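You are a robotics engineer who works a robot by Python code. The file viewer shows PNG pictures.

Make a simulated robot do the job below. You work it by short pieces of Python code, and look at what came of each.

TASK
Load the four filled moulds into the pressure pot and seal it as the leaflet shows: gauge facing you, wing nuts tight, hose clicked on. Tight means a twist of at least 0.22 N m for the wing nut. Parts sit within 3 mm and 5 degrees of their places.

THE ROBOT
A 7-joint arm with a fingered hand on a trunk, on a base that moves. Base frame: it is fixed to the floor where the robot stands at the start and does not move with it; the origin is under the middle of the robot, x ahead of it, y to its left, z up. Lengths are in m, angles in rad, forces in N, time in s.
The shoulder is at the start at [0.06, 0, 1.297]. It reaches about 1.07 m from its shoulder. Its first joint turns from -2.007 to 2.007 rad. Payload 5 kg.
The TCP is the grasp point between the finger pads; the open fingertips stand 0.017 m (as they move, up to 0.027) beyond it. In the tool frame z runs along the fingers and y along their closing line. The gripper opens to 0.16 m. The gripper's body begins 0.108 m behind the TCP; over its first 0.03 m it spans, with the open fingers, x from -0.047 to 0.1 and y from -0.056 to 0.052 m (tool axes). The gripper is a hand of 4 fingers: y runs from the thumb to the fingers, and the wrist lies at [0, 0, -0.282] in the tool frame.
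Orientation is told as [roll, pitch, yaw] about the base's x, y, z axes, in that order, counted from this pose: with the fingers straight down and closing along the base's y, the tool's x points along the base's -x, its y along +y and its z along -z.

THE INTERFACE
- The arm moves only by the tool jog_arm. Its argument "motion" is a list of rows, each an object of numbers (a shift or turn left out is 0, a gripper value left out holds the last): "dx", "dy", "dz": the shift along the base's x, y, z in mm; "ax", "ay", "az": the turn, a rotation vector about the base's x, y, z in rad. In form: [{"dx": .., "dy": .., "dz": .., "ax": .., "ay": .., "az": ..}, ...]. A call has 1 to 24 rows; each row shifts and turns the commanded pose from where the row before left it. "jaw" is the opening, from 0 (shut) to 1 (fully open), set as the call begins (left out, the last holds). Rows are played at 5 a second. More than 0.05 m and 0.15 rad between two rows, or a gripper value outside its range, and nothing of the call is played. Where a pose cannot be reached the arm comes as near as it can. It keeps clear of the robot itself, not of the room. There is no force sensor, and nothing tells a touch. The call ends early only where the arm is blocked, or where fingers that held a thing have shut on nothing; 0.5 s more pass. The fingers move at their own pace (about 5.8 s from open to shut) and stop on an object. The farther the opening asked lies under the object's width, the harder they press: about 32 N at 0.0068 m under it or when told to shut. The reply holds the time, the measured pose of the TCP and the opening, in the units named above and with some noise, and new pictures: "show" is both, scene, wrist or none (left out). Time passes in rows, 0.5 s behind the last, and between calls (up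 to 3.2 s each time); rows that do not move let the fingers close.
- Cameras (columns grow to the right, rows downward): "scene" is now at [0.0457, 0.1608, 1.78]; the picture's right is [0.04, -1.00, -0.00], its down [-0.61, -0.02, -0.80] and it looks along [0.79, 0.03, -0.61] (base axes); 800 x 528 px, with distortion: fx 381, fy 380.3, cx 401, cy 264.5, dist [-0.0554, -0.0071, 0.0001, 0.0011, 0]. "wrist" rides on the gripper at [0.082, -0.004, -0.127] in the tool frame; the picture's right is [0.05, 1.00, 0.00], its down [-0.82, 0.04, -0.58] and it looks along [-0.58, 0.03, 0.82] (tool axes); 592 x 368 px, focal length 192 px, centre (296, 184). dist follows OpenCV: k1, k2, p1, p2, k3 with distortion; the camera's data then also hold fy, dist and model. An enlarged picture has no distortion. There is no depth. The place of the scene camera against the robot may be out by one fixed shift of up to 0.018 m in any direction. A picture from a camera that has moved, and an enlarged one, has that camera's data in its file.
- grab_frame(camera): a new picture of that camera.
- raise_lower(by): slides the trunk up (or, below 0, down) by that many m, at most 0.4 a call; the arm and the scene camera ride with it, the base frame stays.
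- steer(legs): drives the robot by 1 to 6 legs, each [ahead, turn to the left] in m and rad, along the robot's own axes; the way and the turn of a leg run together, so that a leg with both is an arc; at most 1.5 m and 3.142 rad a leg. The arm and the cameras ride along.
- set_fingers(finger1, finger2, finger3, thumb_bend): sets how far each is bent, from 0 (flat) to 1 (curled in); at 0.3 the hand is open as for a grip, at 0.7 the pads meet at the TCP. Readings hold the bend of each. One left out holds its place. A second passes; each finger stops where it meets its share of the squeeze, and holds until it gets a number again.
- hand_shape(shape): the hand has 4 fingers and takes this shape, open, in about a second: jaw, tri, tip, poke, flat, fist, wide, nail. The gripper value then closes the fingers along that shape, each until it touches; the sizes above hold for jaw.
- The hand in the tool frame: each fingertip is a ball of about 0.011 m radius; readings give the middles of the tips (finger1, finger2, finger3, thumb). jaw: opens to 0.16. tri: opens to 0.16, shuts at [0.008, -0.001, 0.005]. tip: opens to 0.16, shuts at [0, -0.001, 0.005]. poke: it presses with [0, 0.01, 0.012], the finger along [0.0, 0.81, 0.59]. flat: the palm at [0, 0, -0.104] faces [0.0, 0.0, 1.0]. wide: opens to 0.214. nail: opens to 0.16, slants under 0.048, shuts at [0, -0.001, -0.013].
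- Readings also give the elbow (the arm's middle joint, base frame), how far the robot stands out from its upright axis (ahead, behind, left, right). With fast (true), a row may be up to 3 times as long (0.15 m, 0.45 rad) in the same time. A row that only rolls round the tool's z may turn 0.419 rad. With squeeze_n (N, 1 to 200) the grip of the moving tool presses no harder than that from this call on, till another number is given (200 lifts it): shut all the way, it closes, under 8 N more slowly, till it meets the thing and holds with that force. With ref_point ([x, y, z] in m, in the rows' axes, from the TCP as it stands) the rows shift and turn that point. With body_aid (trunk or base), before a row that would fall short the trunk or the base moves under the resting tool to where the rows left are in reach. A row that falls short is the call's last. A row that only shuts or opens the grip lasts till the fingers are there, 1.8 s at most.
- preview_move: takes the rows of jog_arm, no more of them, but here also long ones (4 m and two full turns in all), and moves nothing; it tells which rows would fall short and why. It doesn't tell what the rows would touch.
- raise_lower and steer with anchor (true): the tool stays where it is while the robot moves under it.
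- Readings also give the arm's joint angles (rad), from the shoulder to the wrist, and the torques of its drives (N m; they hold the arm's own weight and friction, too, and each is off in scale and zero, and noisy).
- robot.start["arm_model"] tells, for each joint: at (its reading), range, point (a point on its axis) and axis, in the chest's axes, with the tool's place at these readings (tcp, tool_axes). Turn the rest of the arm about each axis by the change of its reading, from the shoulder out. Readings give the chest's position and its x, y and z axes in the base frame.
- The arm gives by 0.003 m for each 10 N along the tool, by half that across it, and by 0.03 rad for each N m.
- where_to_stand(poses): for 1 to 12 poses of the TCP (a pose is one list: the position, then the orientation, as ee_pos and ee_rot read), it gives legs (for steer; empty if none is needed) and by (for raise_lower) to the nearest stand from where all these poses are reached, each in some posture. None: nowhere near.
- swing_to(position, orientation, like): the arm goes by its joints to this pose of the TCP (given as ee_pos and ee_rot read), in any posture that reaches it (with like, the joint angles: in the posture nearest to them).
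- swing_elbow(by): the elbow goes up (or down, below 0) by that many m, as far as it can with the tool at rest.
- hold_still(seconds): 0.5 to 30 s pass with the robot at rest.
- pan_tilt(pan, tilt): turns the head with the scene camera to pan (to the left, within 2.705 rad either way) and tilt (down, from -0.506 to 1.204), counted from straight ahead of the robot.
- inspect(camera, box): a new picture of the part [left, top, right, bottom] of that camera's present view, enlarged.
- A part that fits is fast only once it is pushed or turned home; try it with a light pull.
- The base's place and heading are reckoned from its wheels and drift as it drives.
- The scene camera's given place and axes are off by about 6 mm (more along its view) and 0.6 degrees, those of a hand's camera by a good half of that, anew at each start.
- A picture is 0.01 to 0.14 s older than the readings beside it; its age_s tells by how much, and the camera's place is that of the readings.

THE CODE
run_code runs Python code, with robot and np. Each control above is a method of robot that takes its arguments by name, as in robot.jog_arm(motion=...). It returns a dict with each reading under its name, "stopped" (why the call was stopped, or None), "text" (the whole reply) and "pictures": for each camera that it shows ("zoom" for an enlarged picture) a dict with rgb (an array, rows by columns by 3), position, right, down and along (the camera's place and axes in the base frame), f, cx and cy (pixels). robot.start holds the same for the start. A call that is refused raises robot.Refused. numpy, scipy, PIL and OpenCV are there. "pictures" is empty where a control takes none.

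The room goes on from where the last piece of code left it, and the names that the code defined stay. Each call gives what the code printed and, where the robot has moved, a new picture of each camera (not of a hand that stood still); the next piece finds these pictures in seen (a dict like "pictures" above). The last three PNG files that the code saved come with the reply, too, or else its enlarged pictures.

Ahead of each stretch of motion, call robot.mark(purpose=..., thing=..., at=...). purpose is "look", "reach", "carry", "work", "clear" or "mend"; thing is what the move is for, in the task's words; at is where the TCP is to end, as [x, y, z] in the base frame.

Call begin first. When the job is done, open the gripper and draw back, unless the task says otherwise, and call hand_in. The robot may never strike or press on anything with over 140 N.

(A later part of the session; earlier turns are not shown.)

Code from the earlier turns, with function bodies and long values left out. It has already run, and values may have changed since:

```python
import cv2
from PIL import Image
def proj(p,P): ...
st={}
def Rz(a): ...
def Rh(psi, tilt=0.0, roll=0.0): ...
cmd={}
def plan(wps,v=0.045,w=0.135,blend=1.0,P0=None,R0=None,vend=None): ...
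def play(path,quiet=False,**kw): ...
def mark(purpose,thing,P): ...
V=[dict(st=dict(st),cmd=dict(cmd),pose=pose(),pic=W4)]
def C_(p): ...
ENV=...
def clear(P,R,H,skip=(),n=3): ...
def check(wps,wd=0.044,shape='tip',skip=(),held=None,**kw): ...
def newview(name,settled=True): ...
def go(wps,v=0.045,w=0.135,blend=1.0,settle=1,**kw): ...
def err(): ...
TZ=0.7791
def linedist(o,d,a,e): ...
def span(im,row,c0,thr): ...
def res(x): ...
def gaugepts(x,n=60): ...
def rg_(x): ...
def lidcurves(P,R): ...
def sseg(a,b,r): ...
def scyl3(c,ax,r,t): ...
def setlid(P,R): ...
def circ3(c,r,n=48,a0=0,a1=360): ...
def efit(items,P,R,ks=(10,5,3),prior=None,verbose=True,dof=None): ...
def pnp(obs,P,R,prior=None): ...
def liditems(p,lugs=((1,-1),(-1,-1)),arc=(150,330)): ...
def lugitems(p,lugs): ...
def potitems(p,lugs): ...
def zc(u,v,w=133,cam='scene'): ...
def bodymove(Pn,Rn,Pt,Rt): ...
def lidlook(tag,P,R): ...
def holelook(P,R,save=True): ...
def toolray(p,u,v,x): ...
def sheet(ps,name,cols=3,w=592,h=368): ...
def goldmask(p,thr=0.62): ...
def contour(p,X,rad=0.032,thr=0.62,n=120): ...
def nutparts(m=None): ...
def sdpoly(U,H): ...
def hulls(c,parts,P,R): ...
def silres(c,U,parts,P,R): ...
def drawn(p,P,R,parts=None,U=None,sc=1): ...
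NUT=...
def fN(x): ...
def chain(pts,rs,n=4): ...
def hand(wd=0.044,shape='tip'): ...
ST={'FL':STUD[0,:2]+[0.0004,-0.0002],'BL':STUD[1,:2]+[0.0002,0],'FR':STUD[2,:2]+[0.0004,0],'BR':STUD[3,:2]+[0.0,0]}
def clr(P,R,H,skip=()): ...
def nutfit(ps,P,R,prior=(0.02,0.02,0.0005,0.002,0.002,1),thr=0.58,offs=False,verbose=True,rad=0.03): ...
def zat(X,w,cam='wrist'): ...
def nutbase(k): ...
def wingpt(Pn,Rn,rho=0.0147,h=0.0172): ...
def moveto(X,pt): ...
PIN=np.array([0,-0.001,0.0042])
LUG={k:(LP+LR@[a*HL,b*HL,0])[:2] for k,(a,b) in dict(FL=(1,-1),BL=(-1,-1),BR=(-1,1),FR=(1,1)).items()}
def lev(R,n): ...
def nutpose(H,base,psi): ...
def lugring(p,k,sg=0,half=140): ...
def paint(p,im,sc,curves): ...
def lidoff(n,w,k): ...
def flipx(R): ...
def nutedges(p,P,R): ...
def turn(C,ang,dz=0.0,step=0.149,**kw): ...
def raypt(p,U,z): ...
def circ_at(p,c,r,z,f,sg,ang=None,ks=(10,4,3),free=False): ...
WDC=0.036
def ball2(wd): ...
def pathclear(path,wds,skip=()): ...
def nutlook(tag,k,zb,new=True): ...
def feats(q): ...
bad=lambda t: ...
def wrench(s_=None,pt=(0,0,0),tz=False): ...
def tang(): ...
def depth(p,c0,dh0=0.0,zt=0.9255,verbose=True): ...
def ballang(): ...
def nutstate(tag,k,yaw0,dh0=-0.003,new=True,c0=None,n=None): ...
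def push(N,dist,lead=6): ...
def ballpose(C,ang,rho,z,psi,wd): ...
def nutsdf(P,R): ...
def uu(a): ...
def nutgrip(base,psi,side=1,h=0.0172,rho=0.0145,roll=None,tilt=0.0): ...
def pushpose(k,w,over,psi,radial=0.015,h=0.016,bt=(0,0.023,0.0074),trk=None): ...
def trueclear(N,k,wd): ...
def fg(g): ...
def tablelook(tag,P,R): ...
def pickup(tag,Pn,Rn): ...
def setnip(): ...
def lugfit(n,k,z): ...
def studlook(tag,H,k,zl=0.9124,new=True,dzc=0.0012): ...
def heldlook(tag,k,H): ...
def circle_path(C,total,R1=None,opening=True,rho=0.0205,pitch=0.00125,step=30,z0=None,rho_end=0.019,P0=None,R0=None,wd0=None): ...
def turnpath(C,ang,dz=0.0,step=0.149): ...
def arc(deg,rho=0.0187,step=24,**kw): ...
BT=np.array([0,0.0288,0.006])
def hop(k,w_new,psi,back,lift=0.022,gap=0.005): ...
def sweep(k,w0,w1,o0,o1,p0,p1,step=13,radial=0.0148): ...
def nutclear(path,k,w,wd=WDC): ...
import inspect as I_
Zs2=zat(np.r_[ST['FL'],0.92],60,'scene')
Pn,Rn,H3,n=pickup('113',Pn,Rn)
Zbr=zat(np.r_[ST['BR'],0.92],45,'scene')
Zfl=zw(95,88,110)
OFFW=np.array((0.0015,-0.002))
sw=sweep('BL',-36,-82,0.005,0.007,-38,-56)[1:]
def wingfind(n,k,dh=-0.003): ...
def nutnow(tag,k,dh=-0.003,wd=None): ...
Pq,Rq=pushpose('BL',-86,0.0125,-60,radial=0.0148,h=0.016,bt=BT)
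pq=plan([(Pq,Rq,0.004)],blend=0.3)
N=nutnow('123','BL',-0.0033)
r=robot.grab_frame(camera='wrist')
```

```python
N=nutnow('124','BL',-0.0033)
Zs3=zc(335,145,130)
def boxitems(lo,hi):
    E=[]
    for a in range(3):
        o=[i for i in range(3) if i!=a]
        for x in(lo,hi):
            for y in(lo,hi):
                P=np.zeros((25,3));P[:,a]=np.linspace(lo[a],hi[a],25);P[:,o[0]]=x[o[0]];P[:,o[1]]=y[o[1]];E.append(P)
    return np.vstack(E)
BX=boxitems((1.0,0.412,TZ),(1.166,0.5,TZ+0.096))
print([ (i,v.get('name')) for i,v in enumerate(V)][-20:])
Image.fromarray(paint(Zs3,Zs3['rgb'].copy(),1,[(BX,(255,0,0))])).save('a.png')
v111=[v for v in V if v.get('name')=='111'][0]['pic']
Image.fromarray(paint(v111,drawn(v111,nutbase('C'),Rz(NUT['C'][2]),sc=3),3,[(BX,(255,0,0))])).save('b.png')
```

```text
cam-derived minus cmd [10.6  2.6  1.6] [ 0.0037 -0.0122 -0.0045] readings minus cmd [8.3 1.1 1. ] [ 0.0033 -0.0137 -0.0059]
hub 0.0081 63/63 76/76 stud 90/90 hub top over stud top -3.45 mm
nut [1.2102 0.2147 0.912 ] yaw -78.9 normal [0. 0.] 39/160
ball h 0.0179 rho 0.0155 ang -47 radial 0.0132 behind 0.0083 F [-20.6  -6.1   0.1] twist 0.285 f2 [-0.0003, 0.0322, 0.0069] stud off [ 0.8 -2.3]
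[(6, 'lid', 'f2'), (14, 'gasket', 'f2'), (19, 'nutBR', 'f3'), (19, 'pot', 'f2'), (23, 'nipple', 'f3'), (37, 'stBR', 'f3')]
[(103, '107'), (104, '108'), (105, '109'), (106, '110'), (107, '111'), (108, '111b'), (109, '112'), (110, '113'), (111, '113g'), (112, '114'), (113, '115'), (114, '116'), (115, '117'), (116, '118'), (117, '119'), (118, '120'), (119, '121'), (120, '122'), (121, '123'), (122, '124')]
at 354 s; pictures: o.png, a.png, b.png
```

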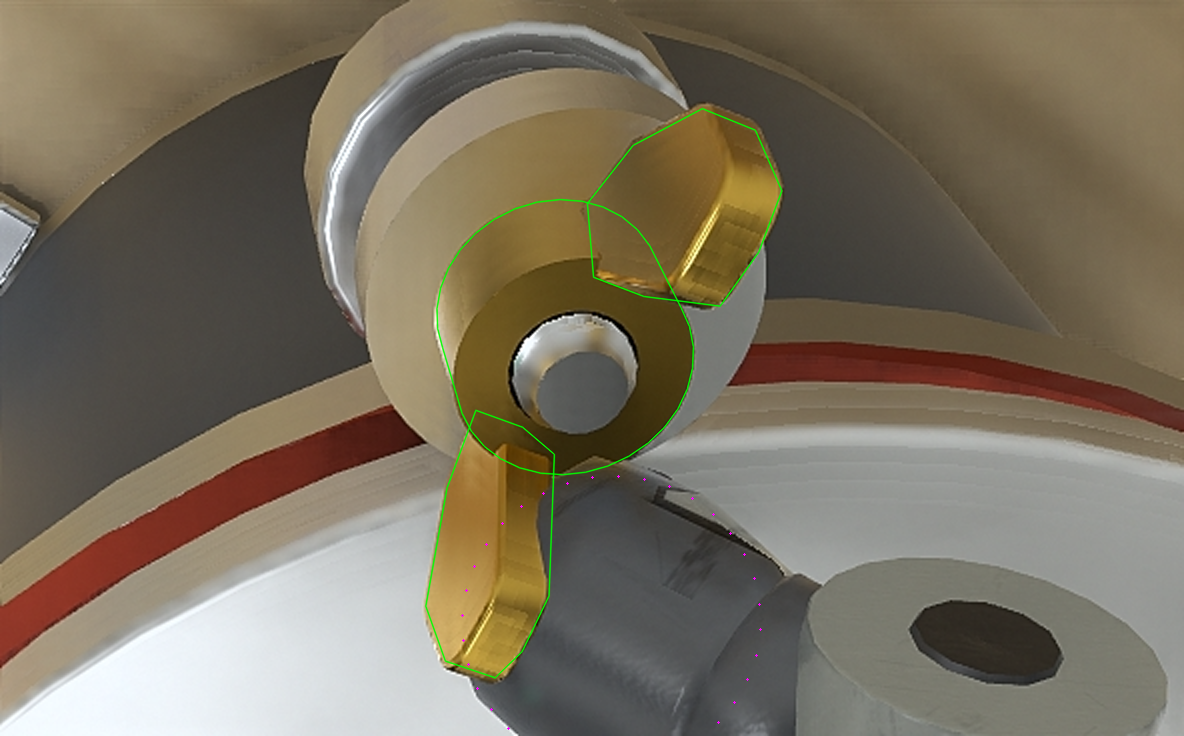

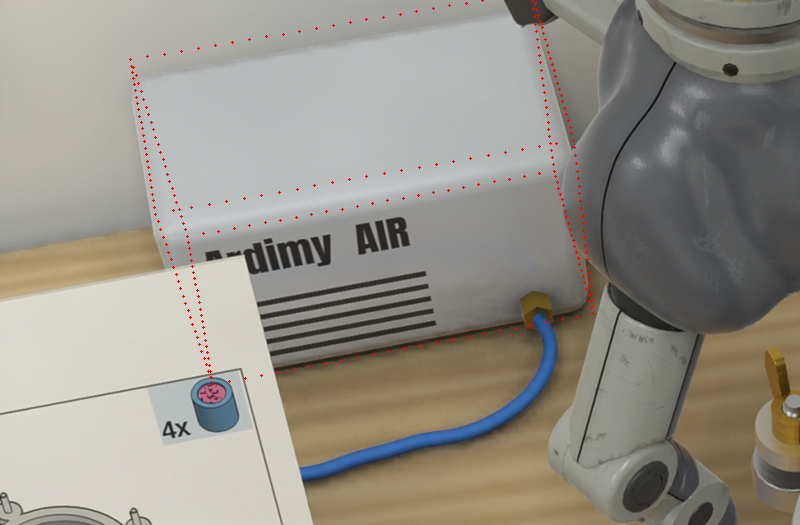

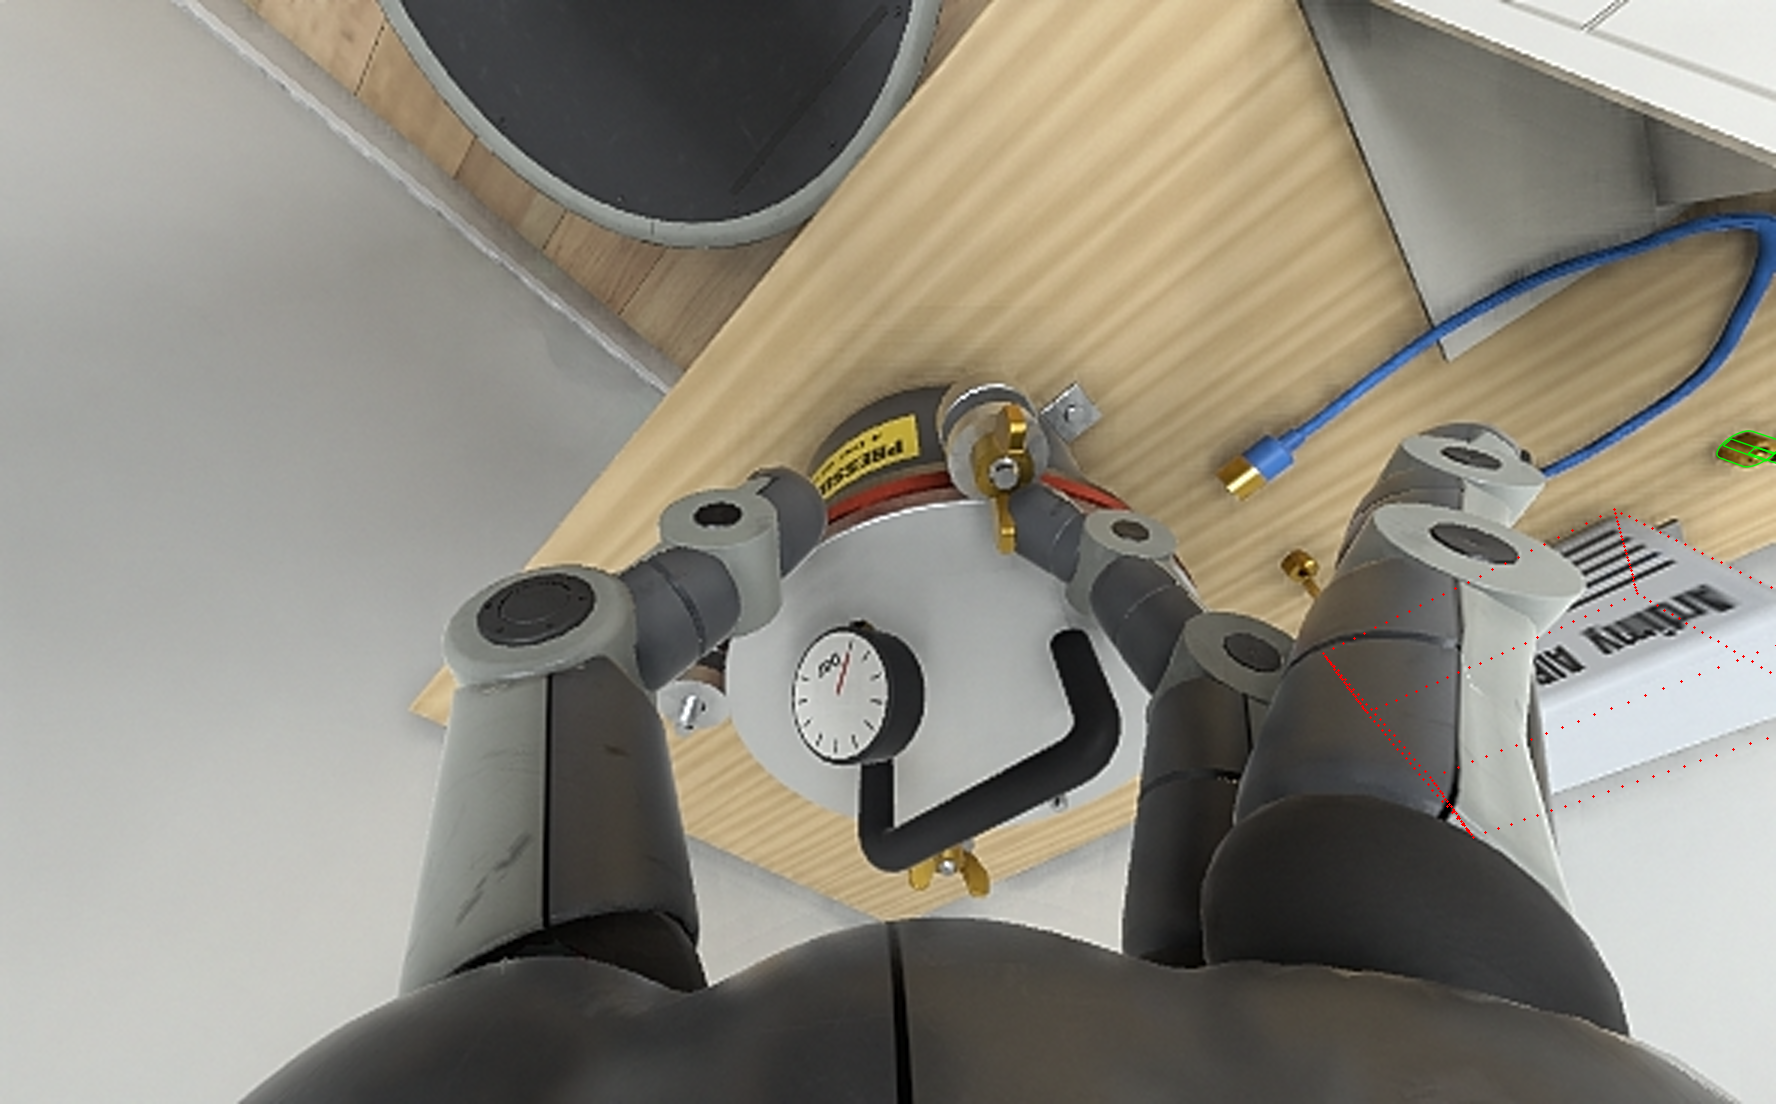

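```python
ENV['nutBL']=nutsdf(np.r_[ST['BL'],0.912],Rz(np.radians(-79)))
Pf,Rf=nutfit([Zs2],np.r_[ST['FL'],0.9121],Rz(np.radians(50)),prior=(0.002,0.002,0.0001,0.001,0.001,1),thr=0.5)
Pf,Rf=nutfit([Zfl],np.r_[ST['FL'],0.9121],Rz(np.radians(50)),prior=(0.003,0.003,0.001,0.001,0.001,1),thr=0.5)
Pf,Rf=nutfit([Zbr],np.r_[ST['BR'],0.9118],Rz(np.radians(-83)),prior=(0.002,0.002,0.0001,0.001,0.001,1),thr=0.5)
for ps in(121,135,145):
  for ro in(-5.5,5,12,20):
    for ti in (0,15):
        Pg,Rg=nutgrip(nutbase('C'),np.radians(121)); pt=Pg+Rg@PIN; Rg=Rh(np.radians(ps),np.radians(ti),np.radians(ro)); Pg=pt-Rg@PIN
        print(ps,ro,ti,clear(Pg,Rg,hand(0.018,'tip'),('nutC',),3),clear(Pg,Rg,hand(0.0,'droop'),('nutC',),2))
for ps in range(170,95,-10):
    Pe,Re=nutpose(H3,np.r_[ST['FR'],0.9175],np.radians(ps)); print(ps,clear(Pe,Re,hand(0,'droop'),('stFR',),3),end=' | ')
    path,wds,th0=circle_path(ST['FR'],500,R1=Rh(np.radians(ps),0,0),P0=Pe,R0=Re,z0=0.931); pathclear(path,wds,skip=('stFR','lid','gasket','pot'))
```

```text
nut [1.2102 0.0684 0.9121] yaw 43.3 normal [ 0. -0.] 29/160
nut [1.2099 0.0679 0.9135] yaw 43.3 normal [-0. -0.] 110/160
nut [1.3583 0.2177 0.9118] yaw -59.9 normal [-0. -0.] 122/160
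121 -5.5 0 [(-6, 'compressor', 'th'), (2, 'table', 'th'), (26, 'wallB', 'wrist')] [(-2, 'compressor', 'th'), (3, 'table', 'th')]
121 -5.5 15 [(-13, 'compressor', 'th'), (2, 'table', 'th'), (57, 'wallB', 'palm')] [(-10, 'compressor', 'th'), (3, 'table', 'th')]
121 5 0 [(2, 'compressor', 'th'), (3, 'table', 'f2'), (41, 'wallB', 'palm')] [(-5, 'table', 'f1'), (6, 'compressor', 'th')]
121 5 15 [(-5, 'compressor', 'th'), (2, 'table', 'f1'), (63, 'support', 'cam')] [(-12, 'table', 'f1'), (-2, 'compressor', 'th')]
121 12 0 [(-5, 'table', 'f1'), (9, 'compressor', 'th'), (49, 'wallB', 'palm')] [(-16, 'table', 'f1'), (13, 'compressor', 'th')]
121 12 15 [(-12, 'table', 'f1'), (0, 'compressor', 'th'), (52, 'support', 'cam')] [(-23, 'table', 'f1'), (4, 'compressor', 'th')]
121 20 0 [(-22, 'table', 'f1'), (17, 'compressor', 'th'), (59, 'wallB', 'palm')] [(-29, 'table', 'f1'), (21, 'compressor', 'th')]
121 20 15 [(-29, 'table', 'f1'), (8, 'compressor', 'th'), (37, 'leaflet', 'wrist')] [(-36, 'table', 'f1'), (11, 'compressor', 'th')]
135 -5.5 0 [(2, 'table', 'th'), (3, 'compressor', 'th'), (20, 'wallB', 'wrist')] [(3, 'table', 'th'), (6, 'compressor', 'th')]
135 -5.5 15 [(-7, 'compressor', 'th'), (2, 'table', 'th'), (48, 'wallB', 'palm')] [(-5, 'compressor', 'th'), (3, 'table', 'th')]
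135 5 0 [(3, 'table', 'f2'), (10, 'compressor', 'th'), (41, 'wallB', 'palm')] [(-5, 'table', 'f1'), (13, 'compressor', 'th')]
135 5 15 [(-1, 'compressor', 'th'), (2, 'table', 'f1'), (58, 'wallB', 'th')] [(-12, 'table', 'f1'), (2, 'compressor', 'th')]
135 12 0 [(-5, 'table', 'f1'), (15, 'compressor', 'th'), (52, 'wallB', 'palm')] [(-16, 'table', 'f1'), (18, 'compressor', 'th')]
135 12 15 [(-12, 'table', 'f1'), (3, 'compressor', 'th'), (55, 'support', 'wrist')] [(-23, 'table', 'f1'), (7, 'compressor', 'th')]
135 20 0 [(-22, 'table', 'f1'), (22, 'compressor', 'th'), (60, 'wallB', 'th')] [(-29, 'table', 'f1'), (25, 'compressor', 'th')]
135 20 15 [(-29, 'table', 'f1'), (9, 'compressor', 'th'), (29, 'leaflet', 'wrist')] [(-36, 'table', 'f1'), (12, 'compressor', 'th')]
145 -5.5 0 [(2, 'table', 'th'), (11, 'compressor', 'th'), (17, 'wallB', 'wrist')] [(3, 'table', 'th'), (14, 'compressor', 'th')]
145 -5.5 15 [(-2, 'compressor', 'th'), (2, 'table', 'th'), (41, 'wallB', 'th')] [(-1, 'compressor', 'th'), (3, 'table', 'th')]
145 5 0 [(3, 'table', 'f2'), (17, 'compressor', 'th'), (42, 'wallB', 'palm')] [(-5, 'table', 'f1'), (19, 'compressor', 'th')]
145 5 15 [(2, 'table', 'f1'), (4, 'compressor', 'th'), (51, 'wallB', 'th')] [(-12, 'table', 'f1'), (6, 'compressor', 'th')]
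145 12 0 [(-5, 'table', 'f1'), (21, 'compressor', 'th'), (48, 'wallB', 'th')] [(-16, 'table', 'f1'), (24, 'compressor', 'th')]
145 12 15 [(-12, 'table', 'f1'), (7, 'compressor', 'th'), (55, 'support', 'f1')] [(-23, 'table', 'f1'), (10, 'compressor', 'th')]
145 20 0 [(-22, 'table', 'f1'), (26, 'compressor', 'th'), (56, 'support', 'f1')] [(-29, 'table', 'f1'), (29, 'compressor', 'th')]
145 20 15 [(-29, 'table', 'f1'), (12, 'compressor', 'th'), (27, 'leaflet', 'wrist')] [(-36, 'table', 'f1'), (14, 'compressor', 'th')]
170 [(9, 'lid', 'th'), (17, 'gasket', 'th'), (19, 'handle', 'th')] | 22 rows [(-2, 'handle', 'th', 5), (24, 'gauge', 'f2', 18), (31, 'nutBR', 'th', 20), (49, 'stBR', 'th', 20), (58, 'rackin', 'th', 17)]
160 [(9, 'lid', 'th'), (17, 'gasket', 'th'), (21, 'pot', 'th')] | 22 rows [(9, 'handle', 'th', 17), (22, 'gauge', 'f2', 18), (37, 'nutBR', 'th', 7), (55, 'stBR', 'th', 7), (65, 'rackin', 'th', 17)]
150 [(9, 'lid', 'th'), (17, 'gasket', 'th'), (21, 'pot', 'th')] | 22 rows [(19, 'gauge', 'f2', 17), (20, 'handle', 'th', 17), (44, 'nutBR', 'th', 19), (62, 'stBR', 'th', 19), (64, 'nutFL', 'f3', 18), (68, 'stFL', 'f3', 5)]
140 [(9, 'lid', 'th'), (17, 'gasket', 'th'), (21, 'gauge', 'f2')] | 22 rows [(16, 'gauge', 'f2', 17), (30, 'handle', 'th', 4), (49, 'nutFL', 'f3', 17), (52, 'stFL', 'f3', 17), (54, 'nutBR', 'th', 6)]
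130 [(9, 'lid', 'th'), (17, 'gasket', 'th'), (17, 'gauge', 'f2')] | 22 rows [(8, 'gauge', 'f3', 19), (36, 'nutFL', 'f3', 17), (38, 'handle', 'th', 0), (38, 'stFL', 'f3', 4), (64, 'nutBR', 'th', 18), (79, 'rackin', 'f2', 1)]
120 [(6, 'gauge', 'f3'), (10, 'lid', 'th'), (17, 'gasket', 'th')] | 22 rows [(-3, 'gauge', 'f3', 18), (23, 'nutFL', 'f3', 17), (28, 'stFL', 'f3', 2), (41, 'handle', 'f2', 18), (73, 'rackin', 'f2', 17), (76, 'nutBR', 'th', 18)]
110 [(-6, 'gauge', 'f3'), (10, 'lid', 'th'), (15, 'nutFL', 'f3')] | 22 rows [(-16, 'gauge', 'f3', 19), (14, 'nutFL', 'f3', 2), (23, 'stFL', 'f3', 15), (32, 'handle', 'f3', 18), (65, 'rackin', 'f3', 18)]
100 [(-7, 'gauge', 'f3'), (10, 'lid', 'th'), (18, 'nutFL', 'f3')] | 22 rows [(-17, 'gauge', 'f3', 8), (13, 'nutFL', 'f3', 15), (19, 'handle', 'f3', 18), (25, 'stFL', 'f3', 14), (56, 'rackin', 'f3', 18)]
at 354 s; pictures: none, as the robot has not moved
```

```python
ims=[]
for i,v in enumerate(V):
    if i<80 or 'pic' not in v: continue
    p=v['pic']; X=np.r_[ST['BR'],0.925]; c=C_(p); dpt=(X-c['position'])@c['along']
    if dpt<0.03: continue
    u=proj(c,X)[0]
    if not(10<u[0]<582 and 10<u[1]<305): continue
    r=0.032*c['f']/dpt*1.2; sc=100/r
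    im=cv2.warpAffine(p['rgb'],np.array([[sc,0,100-sc*u[0]],[0,sc,100-sc*u[1]]]),(200,200),flags=cv2.INTER_CUBIC)
    for a,col in((-83,(255,0,0)),(-60,(0,255,0))):
        for r_ in(-0.016,0.016):
            q=(proj(c,np.r_[ST['BR'],0.9335]+r_*uu(a))[0]-u)*sc+100; cv2.circle(im,tuple(q.round().astype(int)),2,col,-1)
    cv2.putText(im,v['name'],(2,14),0,0.5,(0,0,255),1); ims.append(im)
print(len(ims)); sheet(ims,'a.png',8,200,200)
```

```text
37
at 354 s; pictures: a.png
```

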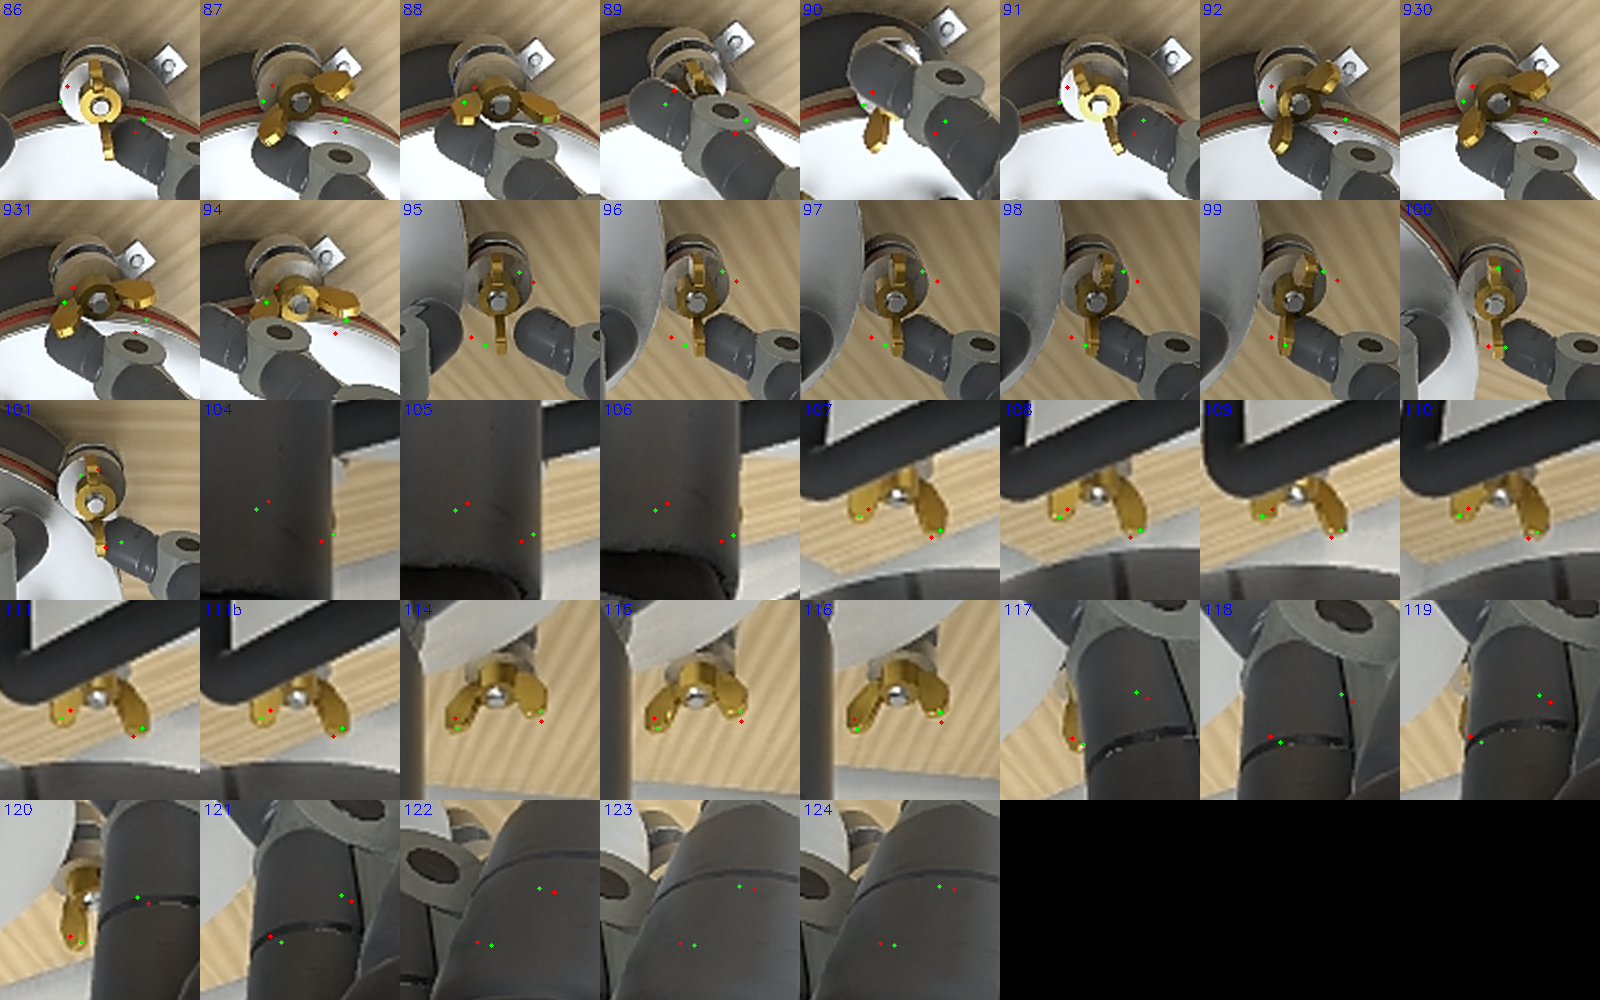

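```python
ENV['nutBR']=nutsdf(np.r_[ST['BR'],0.912],Rz(np.radians(-60))); ENV['nutFL']=nutsdf(np.r_[ST['FL'],0.912],Rz(np.radians(43.3)))
Pg,Rg=nutgrip(nutbase('C'),np.radians(121)); pt=Pg+Rg@PIN; Rg=Rh(np.radians(134),0,np.radians(-2)); Pg=pt-Rg@PIN
RR=lambda a,ro=0:Rh(np.radians(a),0,np.radians(ro))
P1=cmd['P']+[0.0145,0.003,0]
wpsA=[(P1+[0,0,0.001],None,0.008),(P1+[0.001,0.001,0.028],None,0.02)]
wpsB=[(np.array([1.19,0.22,1.0]),RR(-40)),(np.array([1.15,0.31,1.01]),RR(20)),(np.array([1.05,0.365,0.99]),RR(80)),(Pg+[0.0,-0.01,0.15],RR(120,-2)),(Pg+[-0.004,-0.002,0.08],Rg),(Pg+[-0.002,0,0.03],Rg,0.025)]
check(wpsA+wpsB,0.025,'tip',skip=('nutBL','stBL'),w=0.148)
```

```text
31 rows; clearance [(5, 'compressor', 'th', 30), (6, 'lid', 'f2', 0), (12, 'nutC', 'th', 30), (14, 'gasket', 'f2', 0), (17, 'nipple', 'f3', 0), (20, 'pot', 'f2', 1)]
   q end [-0.51  1.04 -0.16  1.   -0.19  1.33 -2.41  0.  ] min [-0.51  0.18 -0.28  0.99 -0.27  0.95 -2.42  0.  ] max [-0.34  1.04 -0.16  2.13 -0.18  1.51  0.79  0.  ]
31 rows: every row is in reach
at 354 s; pictures: scene, wrist
```

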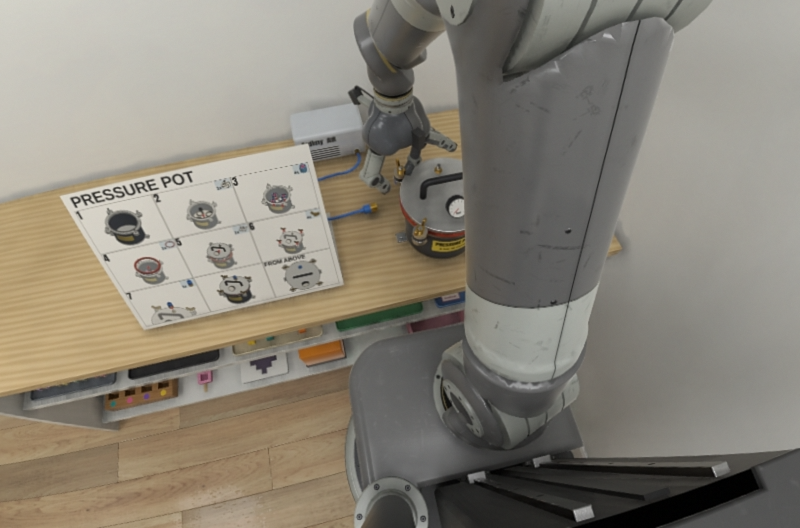

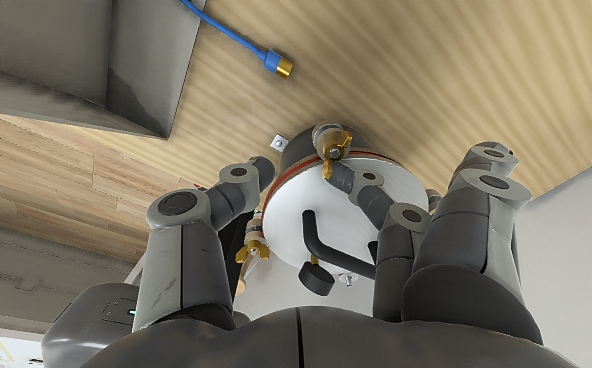

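```python
wpsB=wpsB[:-2]+[(Pg+[-0.004,-0.002,0.07],Rg)]
check(wpsA+wpsB,0.025,'tip',skip=('nutBL','stBL','lid','gasket','pot','nutC'),w=0.148)
path=plan(wpsA+wpsB,w=0.148)
mark('clear','wing nut',path[3][0]); play(path[:4],quiet=True)
newview('125',False); n=zat(np.r_[ST['BL'],0.925],100); nutfit([n],np.r_[ST['BL']+OFFW,0.912],Rz(np.radians(-75)),prior=(0.003,0.003,0.001,0.001,0.001,1),thr=0.5)
mark('reach','wing nut',Pg); play(path[4:],jaw=0.11)
Pn,Rn,n=tablelook('126',nutbase('C'),Rz(NUT['C'][2]))
Zbl=zat(np.r_[ST['BL'],0.92],45,'scene'); Pf,Rf=nutfit([Zbl],np.r_[ST['BL'],0.912],Rz(np.radians(-75)),prior=(0.002,0.002,0.0001,0.001,0.001,1),thr=0.5)
p=V[-1]['pic']; Image.fromarray(paint(p,drawn(p,Pn,Rn,sc=3),3,[(BX,(255,0,0))])).save('b.png')
```

```text
29 rows; clearance [(17, 'nipple', 'f3', 0), (22, 'lid', 'f3', 0), (27, 'compressor', 'th', 28), (27, 'nutBR', 'f3', 2), (30, 'gasket', 'f3', 0), (31, 'wallB', 'palm', 28)]
   q end [-0.51  0.99 -0.16  0.99 -0.22  1.41 -2.43  0.  ] min [-0.51  0.18 -0.28  0.99 -0.27  0.95 -2.43  0.  ] max [-0.34  0.99 -0.16  2.13 -0.18  1.51  0.79  0.  ]
29 rows: every row is in reach
cam-derived minus cmd [ 0.9 -2.7  0.9] [ 0.0029 -0.0001  0.0035] readings minus cmd [-1.2 -1.6 -0.2] [ 0.0021 -0.0029 -0.0016]
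nut [1.211  0.2149 0.9122] yaw -79.7 normal [-0. -0.] 38/160
t 362.1 stop None | cmd [0.9337 0.4181 0.8705] fk-cmd [-3.  -2.6 -2.1] ee-cmd [-3.9 -2.4 -1.6] rot err [ 0.001  0.003 -0.001] w 0.018
   q [-0.29, 0.997, 0.309, 1.004, -0.639, 1.4, -2.225] tau [-1.53, -29.71, 0.84, -12.27, 0.0, 0.0, 0.14] chest z 1.0856 elbow [1.12  0.092 1.265]
cam-derived minus cmd [-3.7 -1.7 -1.5] [0.0018 0.0046 0.0024] readings minus cmd [-3.5 -2.5 -1.9] [ 0.0009  0.0034 -0.0008]
nut [0.9446 0.4106 0.7786] yaw 124.9 normal [0. 0.] 77/160
[[-0.001, 0.0203, 0.0061], [-0.0004, -0.0215, 0.004]] err [-3.5 -2.2 -1.8] wing point in tool [-0.0004 -0.0117  0.0726]
Traceback (most recent call last):
  File "code236", line 8, in <module>
    Zbl=zat(np.r_[ST['BL'],0.92],45,'scene'); Pf,Rf=nutfit([Zbl],np.r_[ST['BL'],0.912],Rz(np.radians(-75)),prior=(0.002,0.002,0.0001,0.001,0.001,1),thr=0.5)
                                                    ~~~~~~^^^^^^^^^^^^^^^^^^^^^^^^^^^^^^^^^^^^^^^^^^^^^^^^^^^^^^^^^^^^^^^^^^^^^^^^^^^^^^^^^^^^^^^^^^^^^^^^^^
  File "code155", line 4, in nutfit
    P=np.array(P,float); cs=[C_(p) for p in ps]; Us=[contour(p,P+0.011*R[:,2],rad=rad,thr=thr,n=160) for p in ps]; parts=nutparts()
                                                     ~~~~~~~^^^^^^^^^^^^^^^^^^^^^^^^^^^^^^^^^^^^^^^^
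  File "code151", line 8, in contour
    U=np.vstack([k[:,0] for k in cs if len(k)>25]).astype(float)
      ~~~~~~~~~^^^^^^^^^^^^^^^^^^^^^^^^^^^^^^^^^^^
ValueError: need at least one array to concatenate
at 362 s; pictures: scene, wrist, o.png
```

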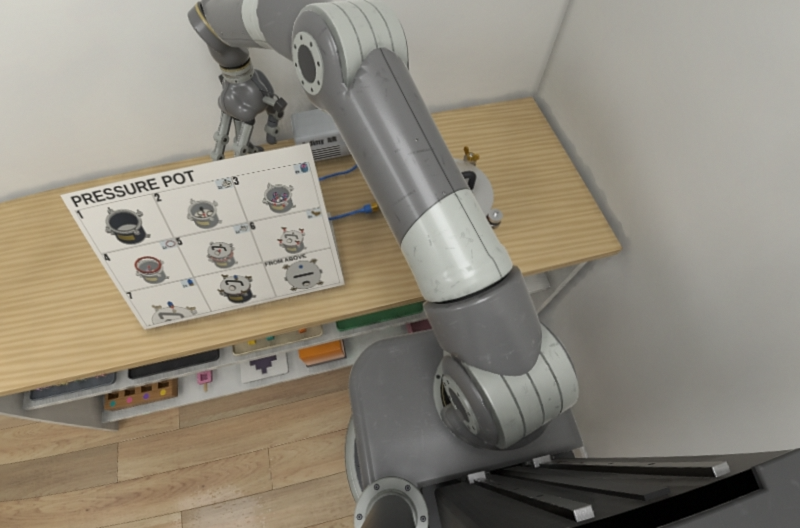

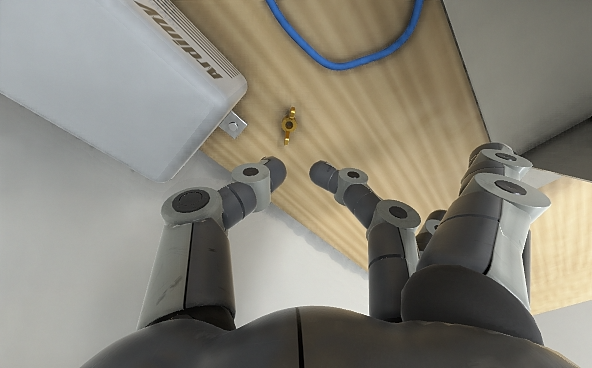

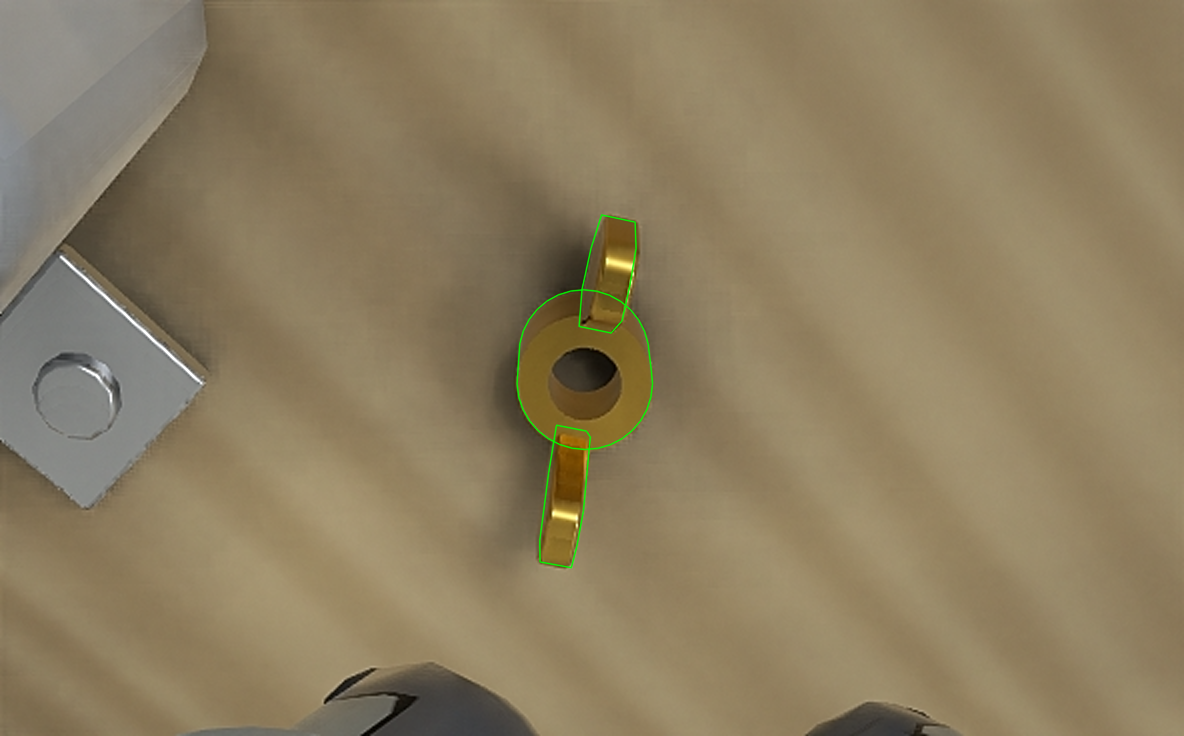

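```python
p=V[-1]['pic']; BX=boxitems((1.0,0.412,TZ),(1.166,0.5,TZ+0.088)); Image.fromarray(paint(p,drawn(p,Pn,Rn,sc=2),2,[(BX,(255,0,0))])).save('b.png')
Zbr=zat(np.r_[ST['BR'],0.92],45,'scene'); Pf,Rf=nutfit([Zbr],np.r_[ST['BR'],0.9118],Rz(np.radians(-60)),prior=(0.002,0.002,0.0001,0.001,0.001,1),thr=0.5)
Zfr=zat(np.r_[ST['FR'],0.92],45,'scene'); x,q=circ_at(Zfr,LUG['FR']+[0.001,0.0005],0.0141,0.9124,'gray',0,ks=(8,3,2)); print(x,q,x[:2]-LUG['FR'])
sheet([Zbr,Zfr],'a.png',2,800,528)
Pt=moveto(wingpt(Pn,Rn,rho=0.0143,h=0.0178),PIN); print(Pt,Pt+err(),clear(Pt+err(),cmd['R'],hand(0.018,'tip'),('nutC',),3))
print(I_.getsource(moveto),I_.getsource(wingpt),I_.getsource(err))
```

```text
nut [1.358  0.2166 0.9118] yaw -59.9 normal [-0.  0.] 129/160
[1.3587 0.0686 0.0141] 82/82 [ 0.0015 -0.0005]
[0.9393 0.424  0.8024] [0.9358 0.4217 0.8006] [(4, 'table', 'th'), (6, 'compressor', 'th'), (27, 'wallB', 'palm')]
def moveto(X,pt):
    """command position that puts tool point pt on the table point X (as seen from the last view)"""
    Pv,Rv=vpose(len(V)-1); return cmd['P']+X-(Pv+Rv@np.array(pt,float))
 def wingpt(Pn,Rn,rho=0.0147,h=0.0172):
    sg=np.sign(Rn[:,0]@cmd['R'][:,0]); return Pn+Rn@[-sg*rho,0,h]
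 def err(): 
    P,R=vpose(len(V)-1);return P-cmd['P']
at 362 s; pictures: b.png, a.png
```

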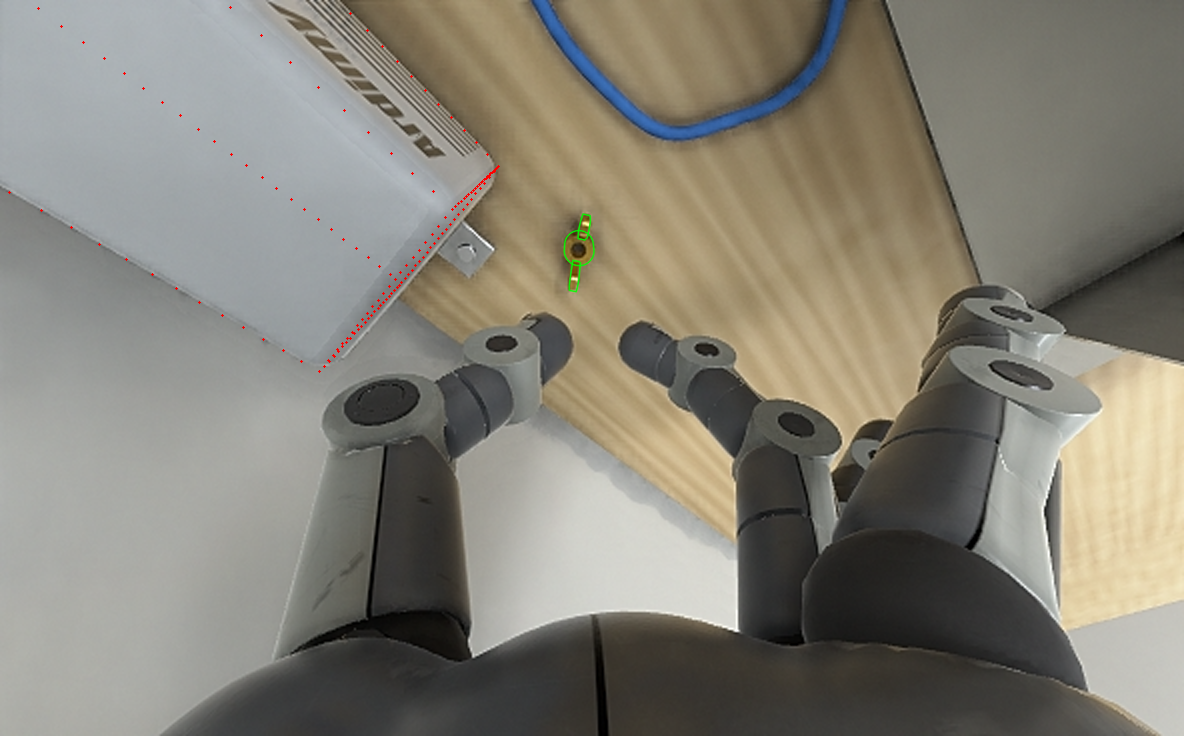

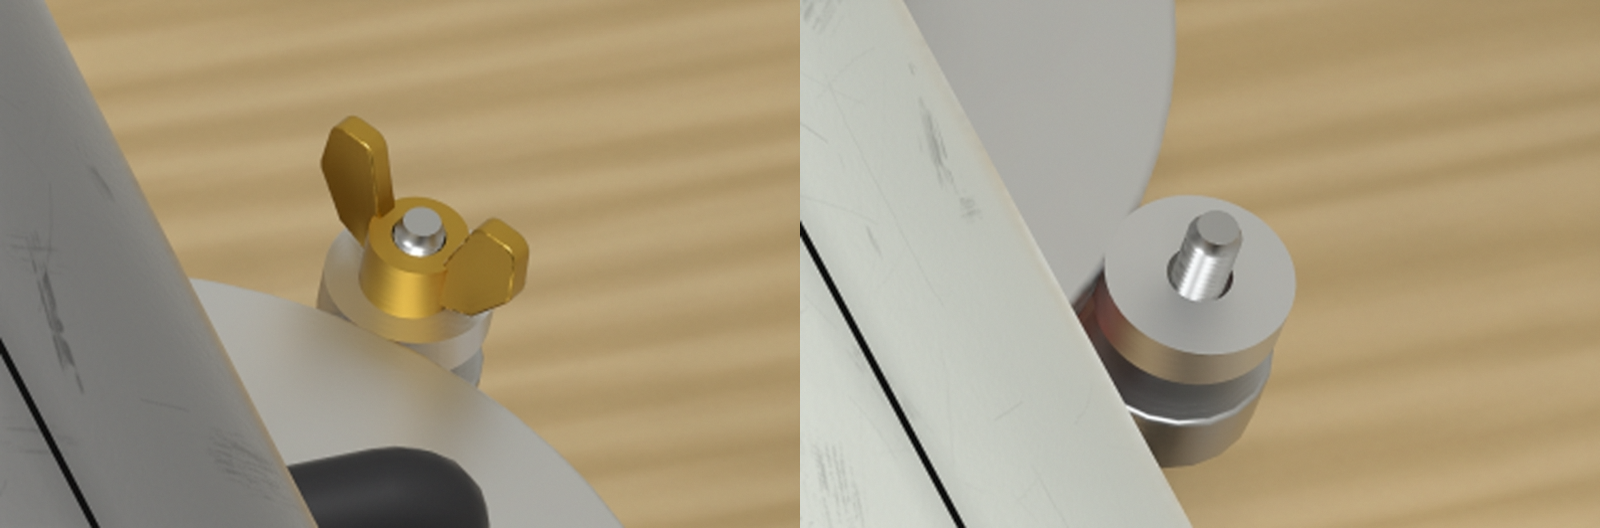

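```python
t_,q=circ_at(Zfr,ST['FR'],0.0031,0.9255,'gray',0,ks=(6,3,2)); print(t_,q,t_[:2]-ST['FR']); LUG['FR']=x[:2]-(t_[:2]-ST['FR']); print(LUG['FR'])
Rg2=Rh(np.radians(136.5),0,np.radians(-1.5)); Pt2=Pt+cmd['R']@PIN-Rg2@PIN
go([(Pt2+[-0.002,-0.001,0.02],Rg2,0.022)],settle=0)
Pn,Rn,n=tablelook('127',Pn,Rn); print(wrench()[0].round(1))
```

```text
[1.3581 0.0678 0.0031] 90/90 [ 0.0001 -0.0008]
[1.3586 0.0694]
t 363.3 stop None | cmd [0.9373 0.4229 0.8224] fk-cmd [-0.1 -0.8 -0.6] ee-cmd [-0.9 -0.2 -1.5] rot err [-0.004 -0.    -0.001] w 0.018
   q [-0.286, 1.07, 0.307, 0.988, -0.646, 1.339, -2.246] tau [-1.83, -31.08, 1.04, -12.28, 0.13, 0.14, 0.21] chest z 1.0856 elbow [1.118 0.102 1.24 ]
cam-derived minus cmd [-1.4 -1.  -0.7] [-0.0055  0.001   0.0039] readings minus cmd [-0.5 -0.5 -1. ] [-0.0043 -0.0003 -0.0006]
nut [0.9455 0.4108 0.7779] yaw 124.2 normal [0.001 0.001] 72/160
[[-0.001, 0.0203, 0.0061], [-0.0004, -0.0215, 0.004]] err [-0.8 -0.7 -0.9] wing point in tool [-0.0001 -0.0018  0.0263]
[-0.3 -0.4  0.8]
at 363 s; pictures: scene, wrist, o.png
```

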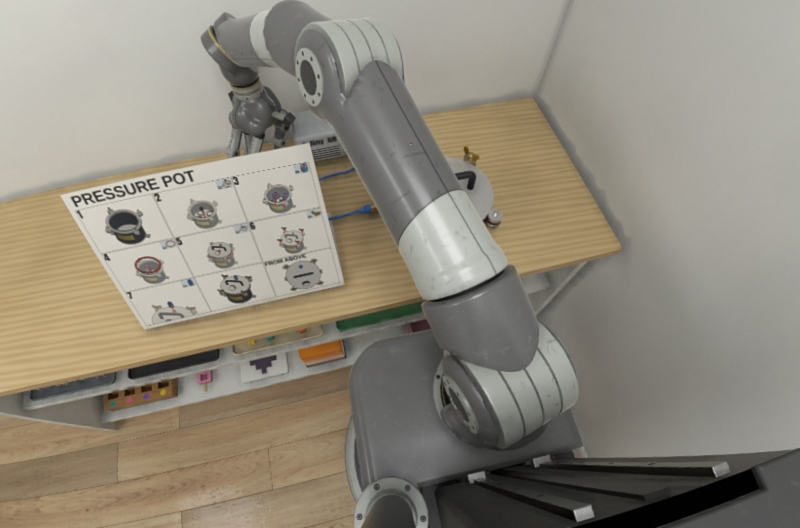

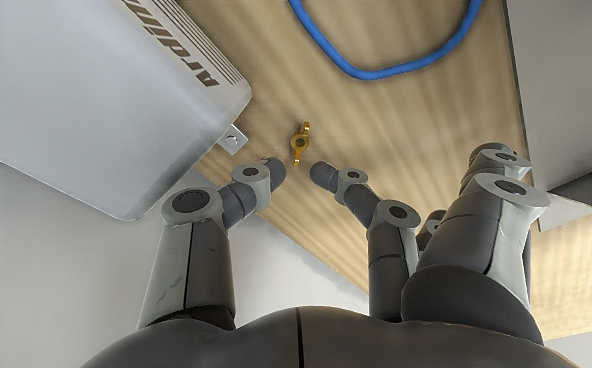

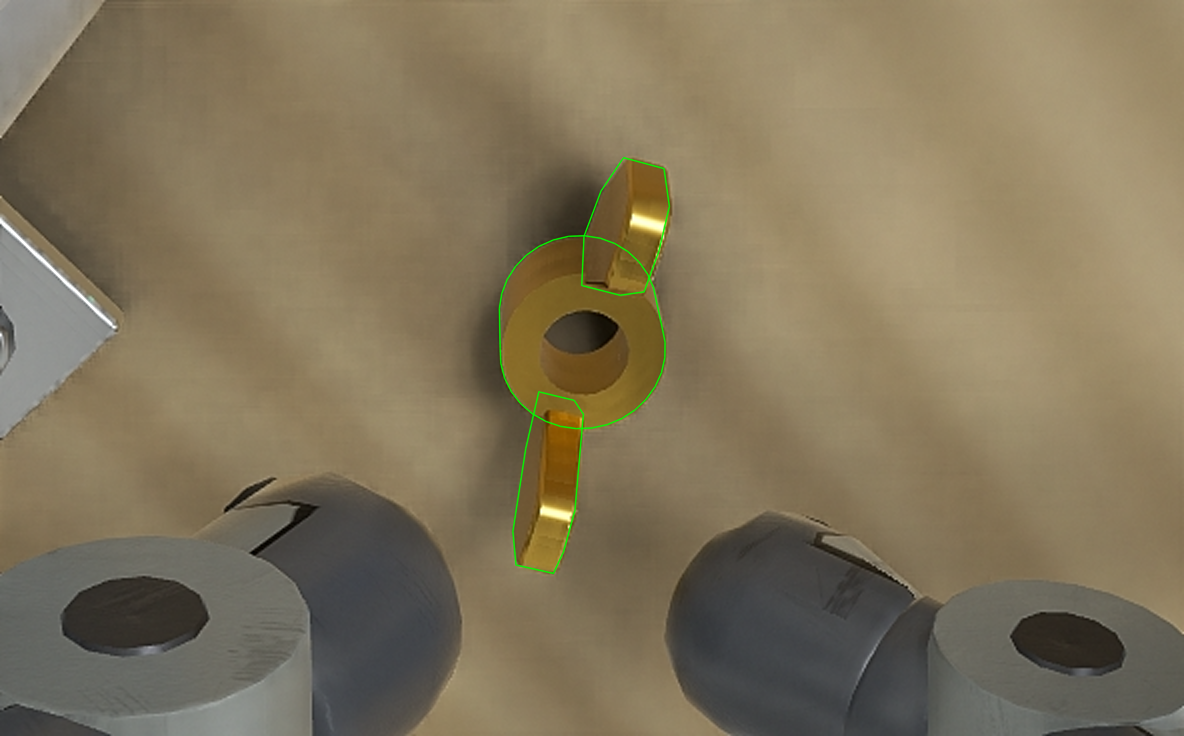

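```python
Pn,Rn,H4,n=pickup('128',Pn,Rn)
print(H4[0].round(4),H4[1].round(3),st['fingertips'],wrench()[0].round(1))
```

```text
t 364.4 stop None | cmd [0.9377 0.4227 0.8008] fk-cmd [-2.1 -1.4 -0.5] ee-cmd [-2.7 -2.5  1. ] rot err [-0.005  0.     0.   ] w 0.018
   q [-0.288, 1.1, 0.307, 0.988, -0.641, 1.304, -2.231] tau [-1.38, -31.26, 1.04, -11.6, 0.03, -0.04, 0.2] chest z 1.0856 elbow [1.115 0.109 1.229]
cam-derived minus cmd [-2.7 -1.   0.4] [-0.0039 -0.0006  0.0052] readings minus cmd [-2.4 -2.   0.2] [-0.005   0.0002  0.0003]
nut [0.9443 0.4097 0.7773] yaw 124.1 normal [0.001 0.001] 88/160
[[-0.001, 0.0203, 0.0061], [-0.0004, -0.0215, 0.004]] err [-2.5 -1.6  0.3] wing point in tool [ 0.0001 -0.0014  0.0066]
Traceback (most recent call last):
  File "code239", line 1, in <module>
    Pn,Rn,H4,n=pickup('128',Pn,Rn)
               ~~~~~~^^^^^^^^^^^^^
  File "code201", line 4, in pickup
    assert abs(e[0])<0.0017 and abs(e[1])<0.003 and abs(e[2])<0.0017, e
           ^^^^^^^^^^^^^^^^^^^^^^^^^^^^^^^^^^^^^^^^^^^^^^^^^^^^^^^^^
AssertionError: [ 0.0005 -0.0003  0.0021]
at 364 s; pictures: scene, wrist, o.png
```

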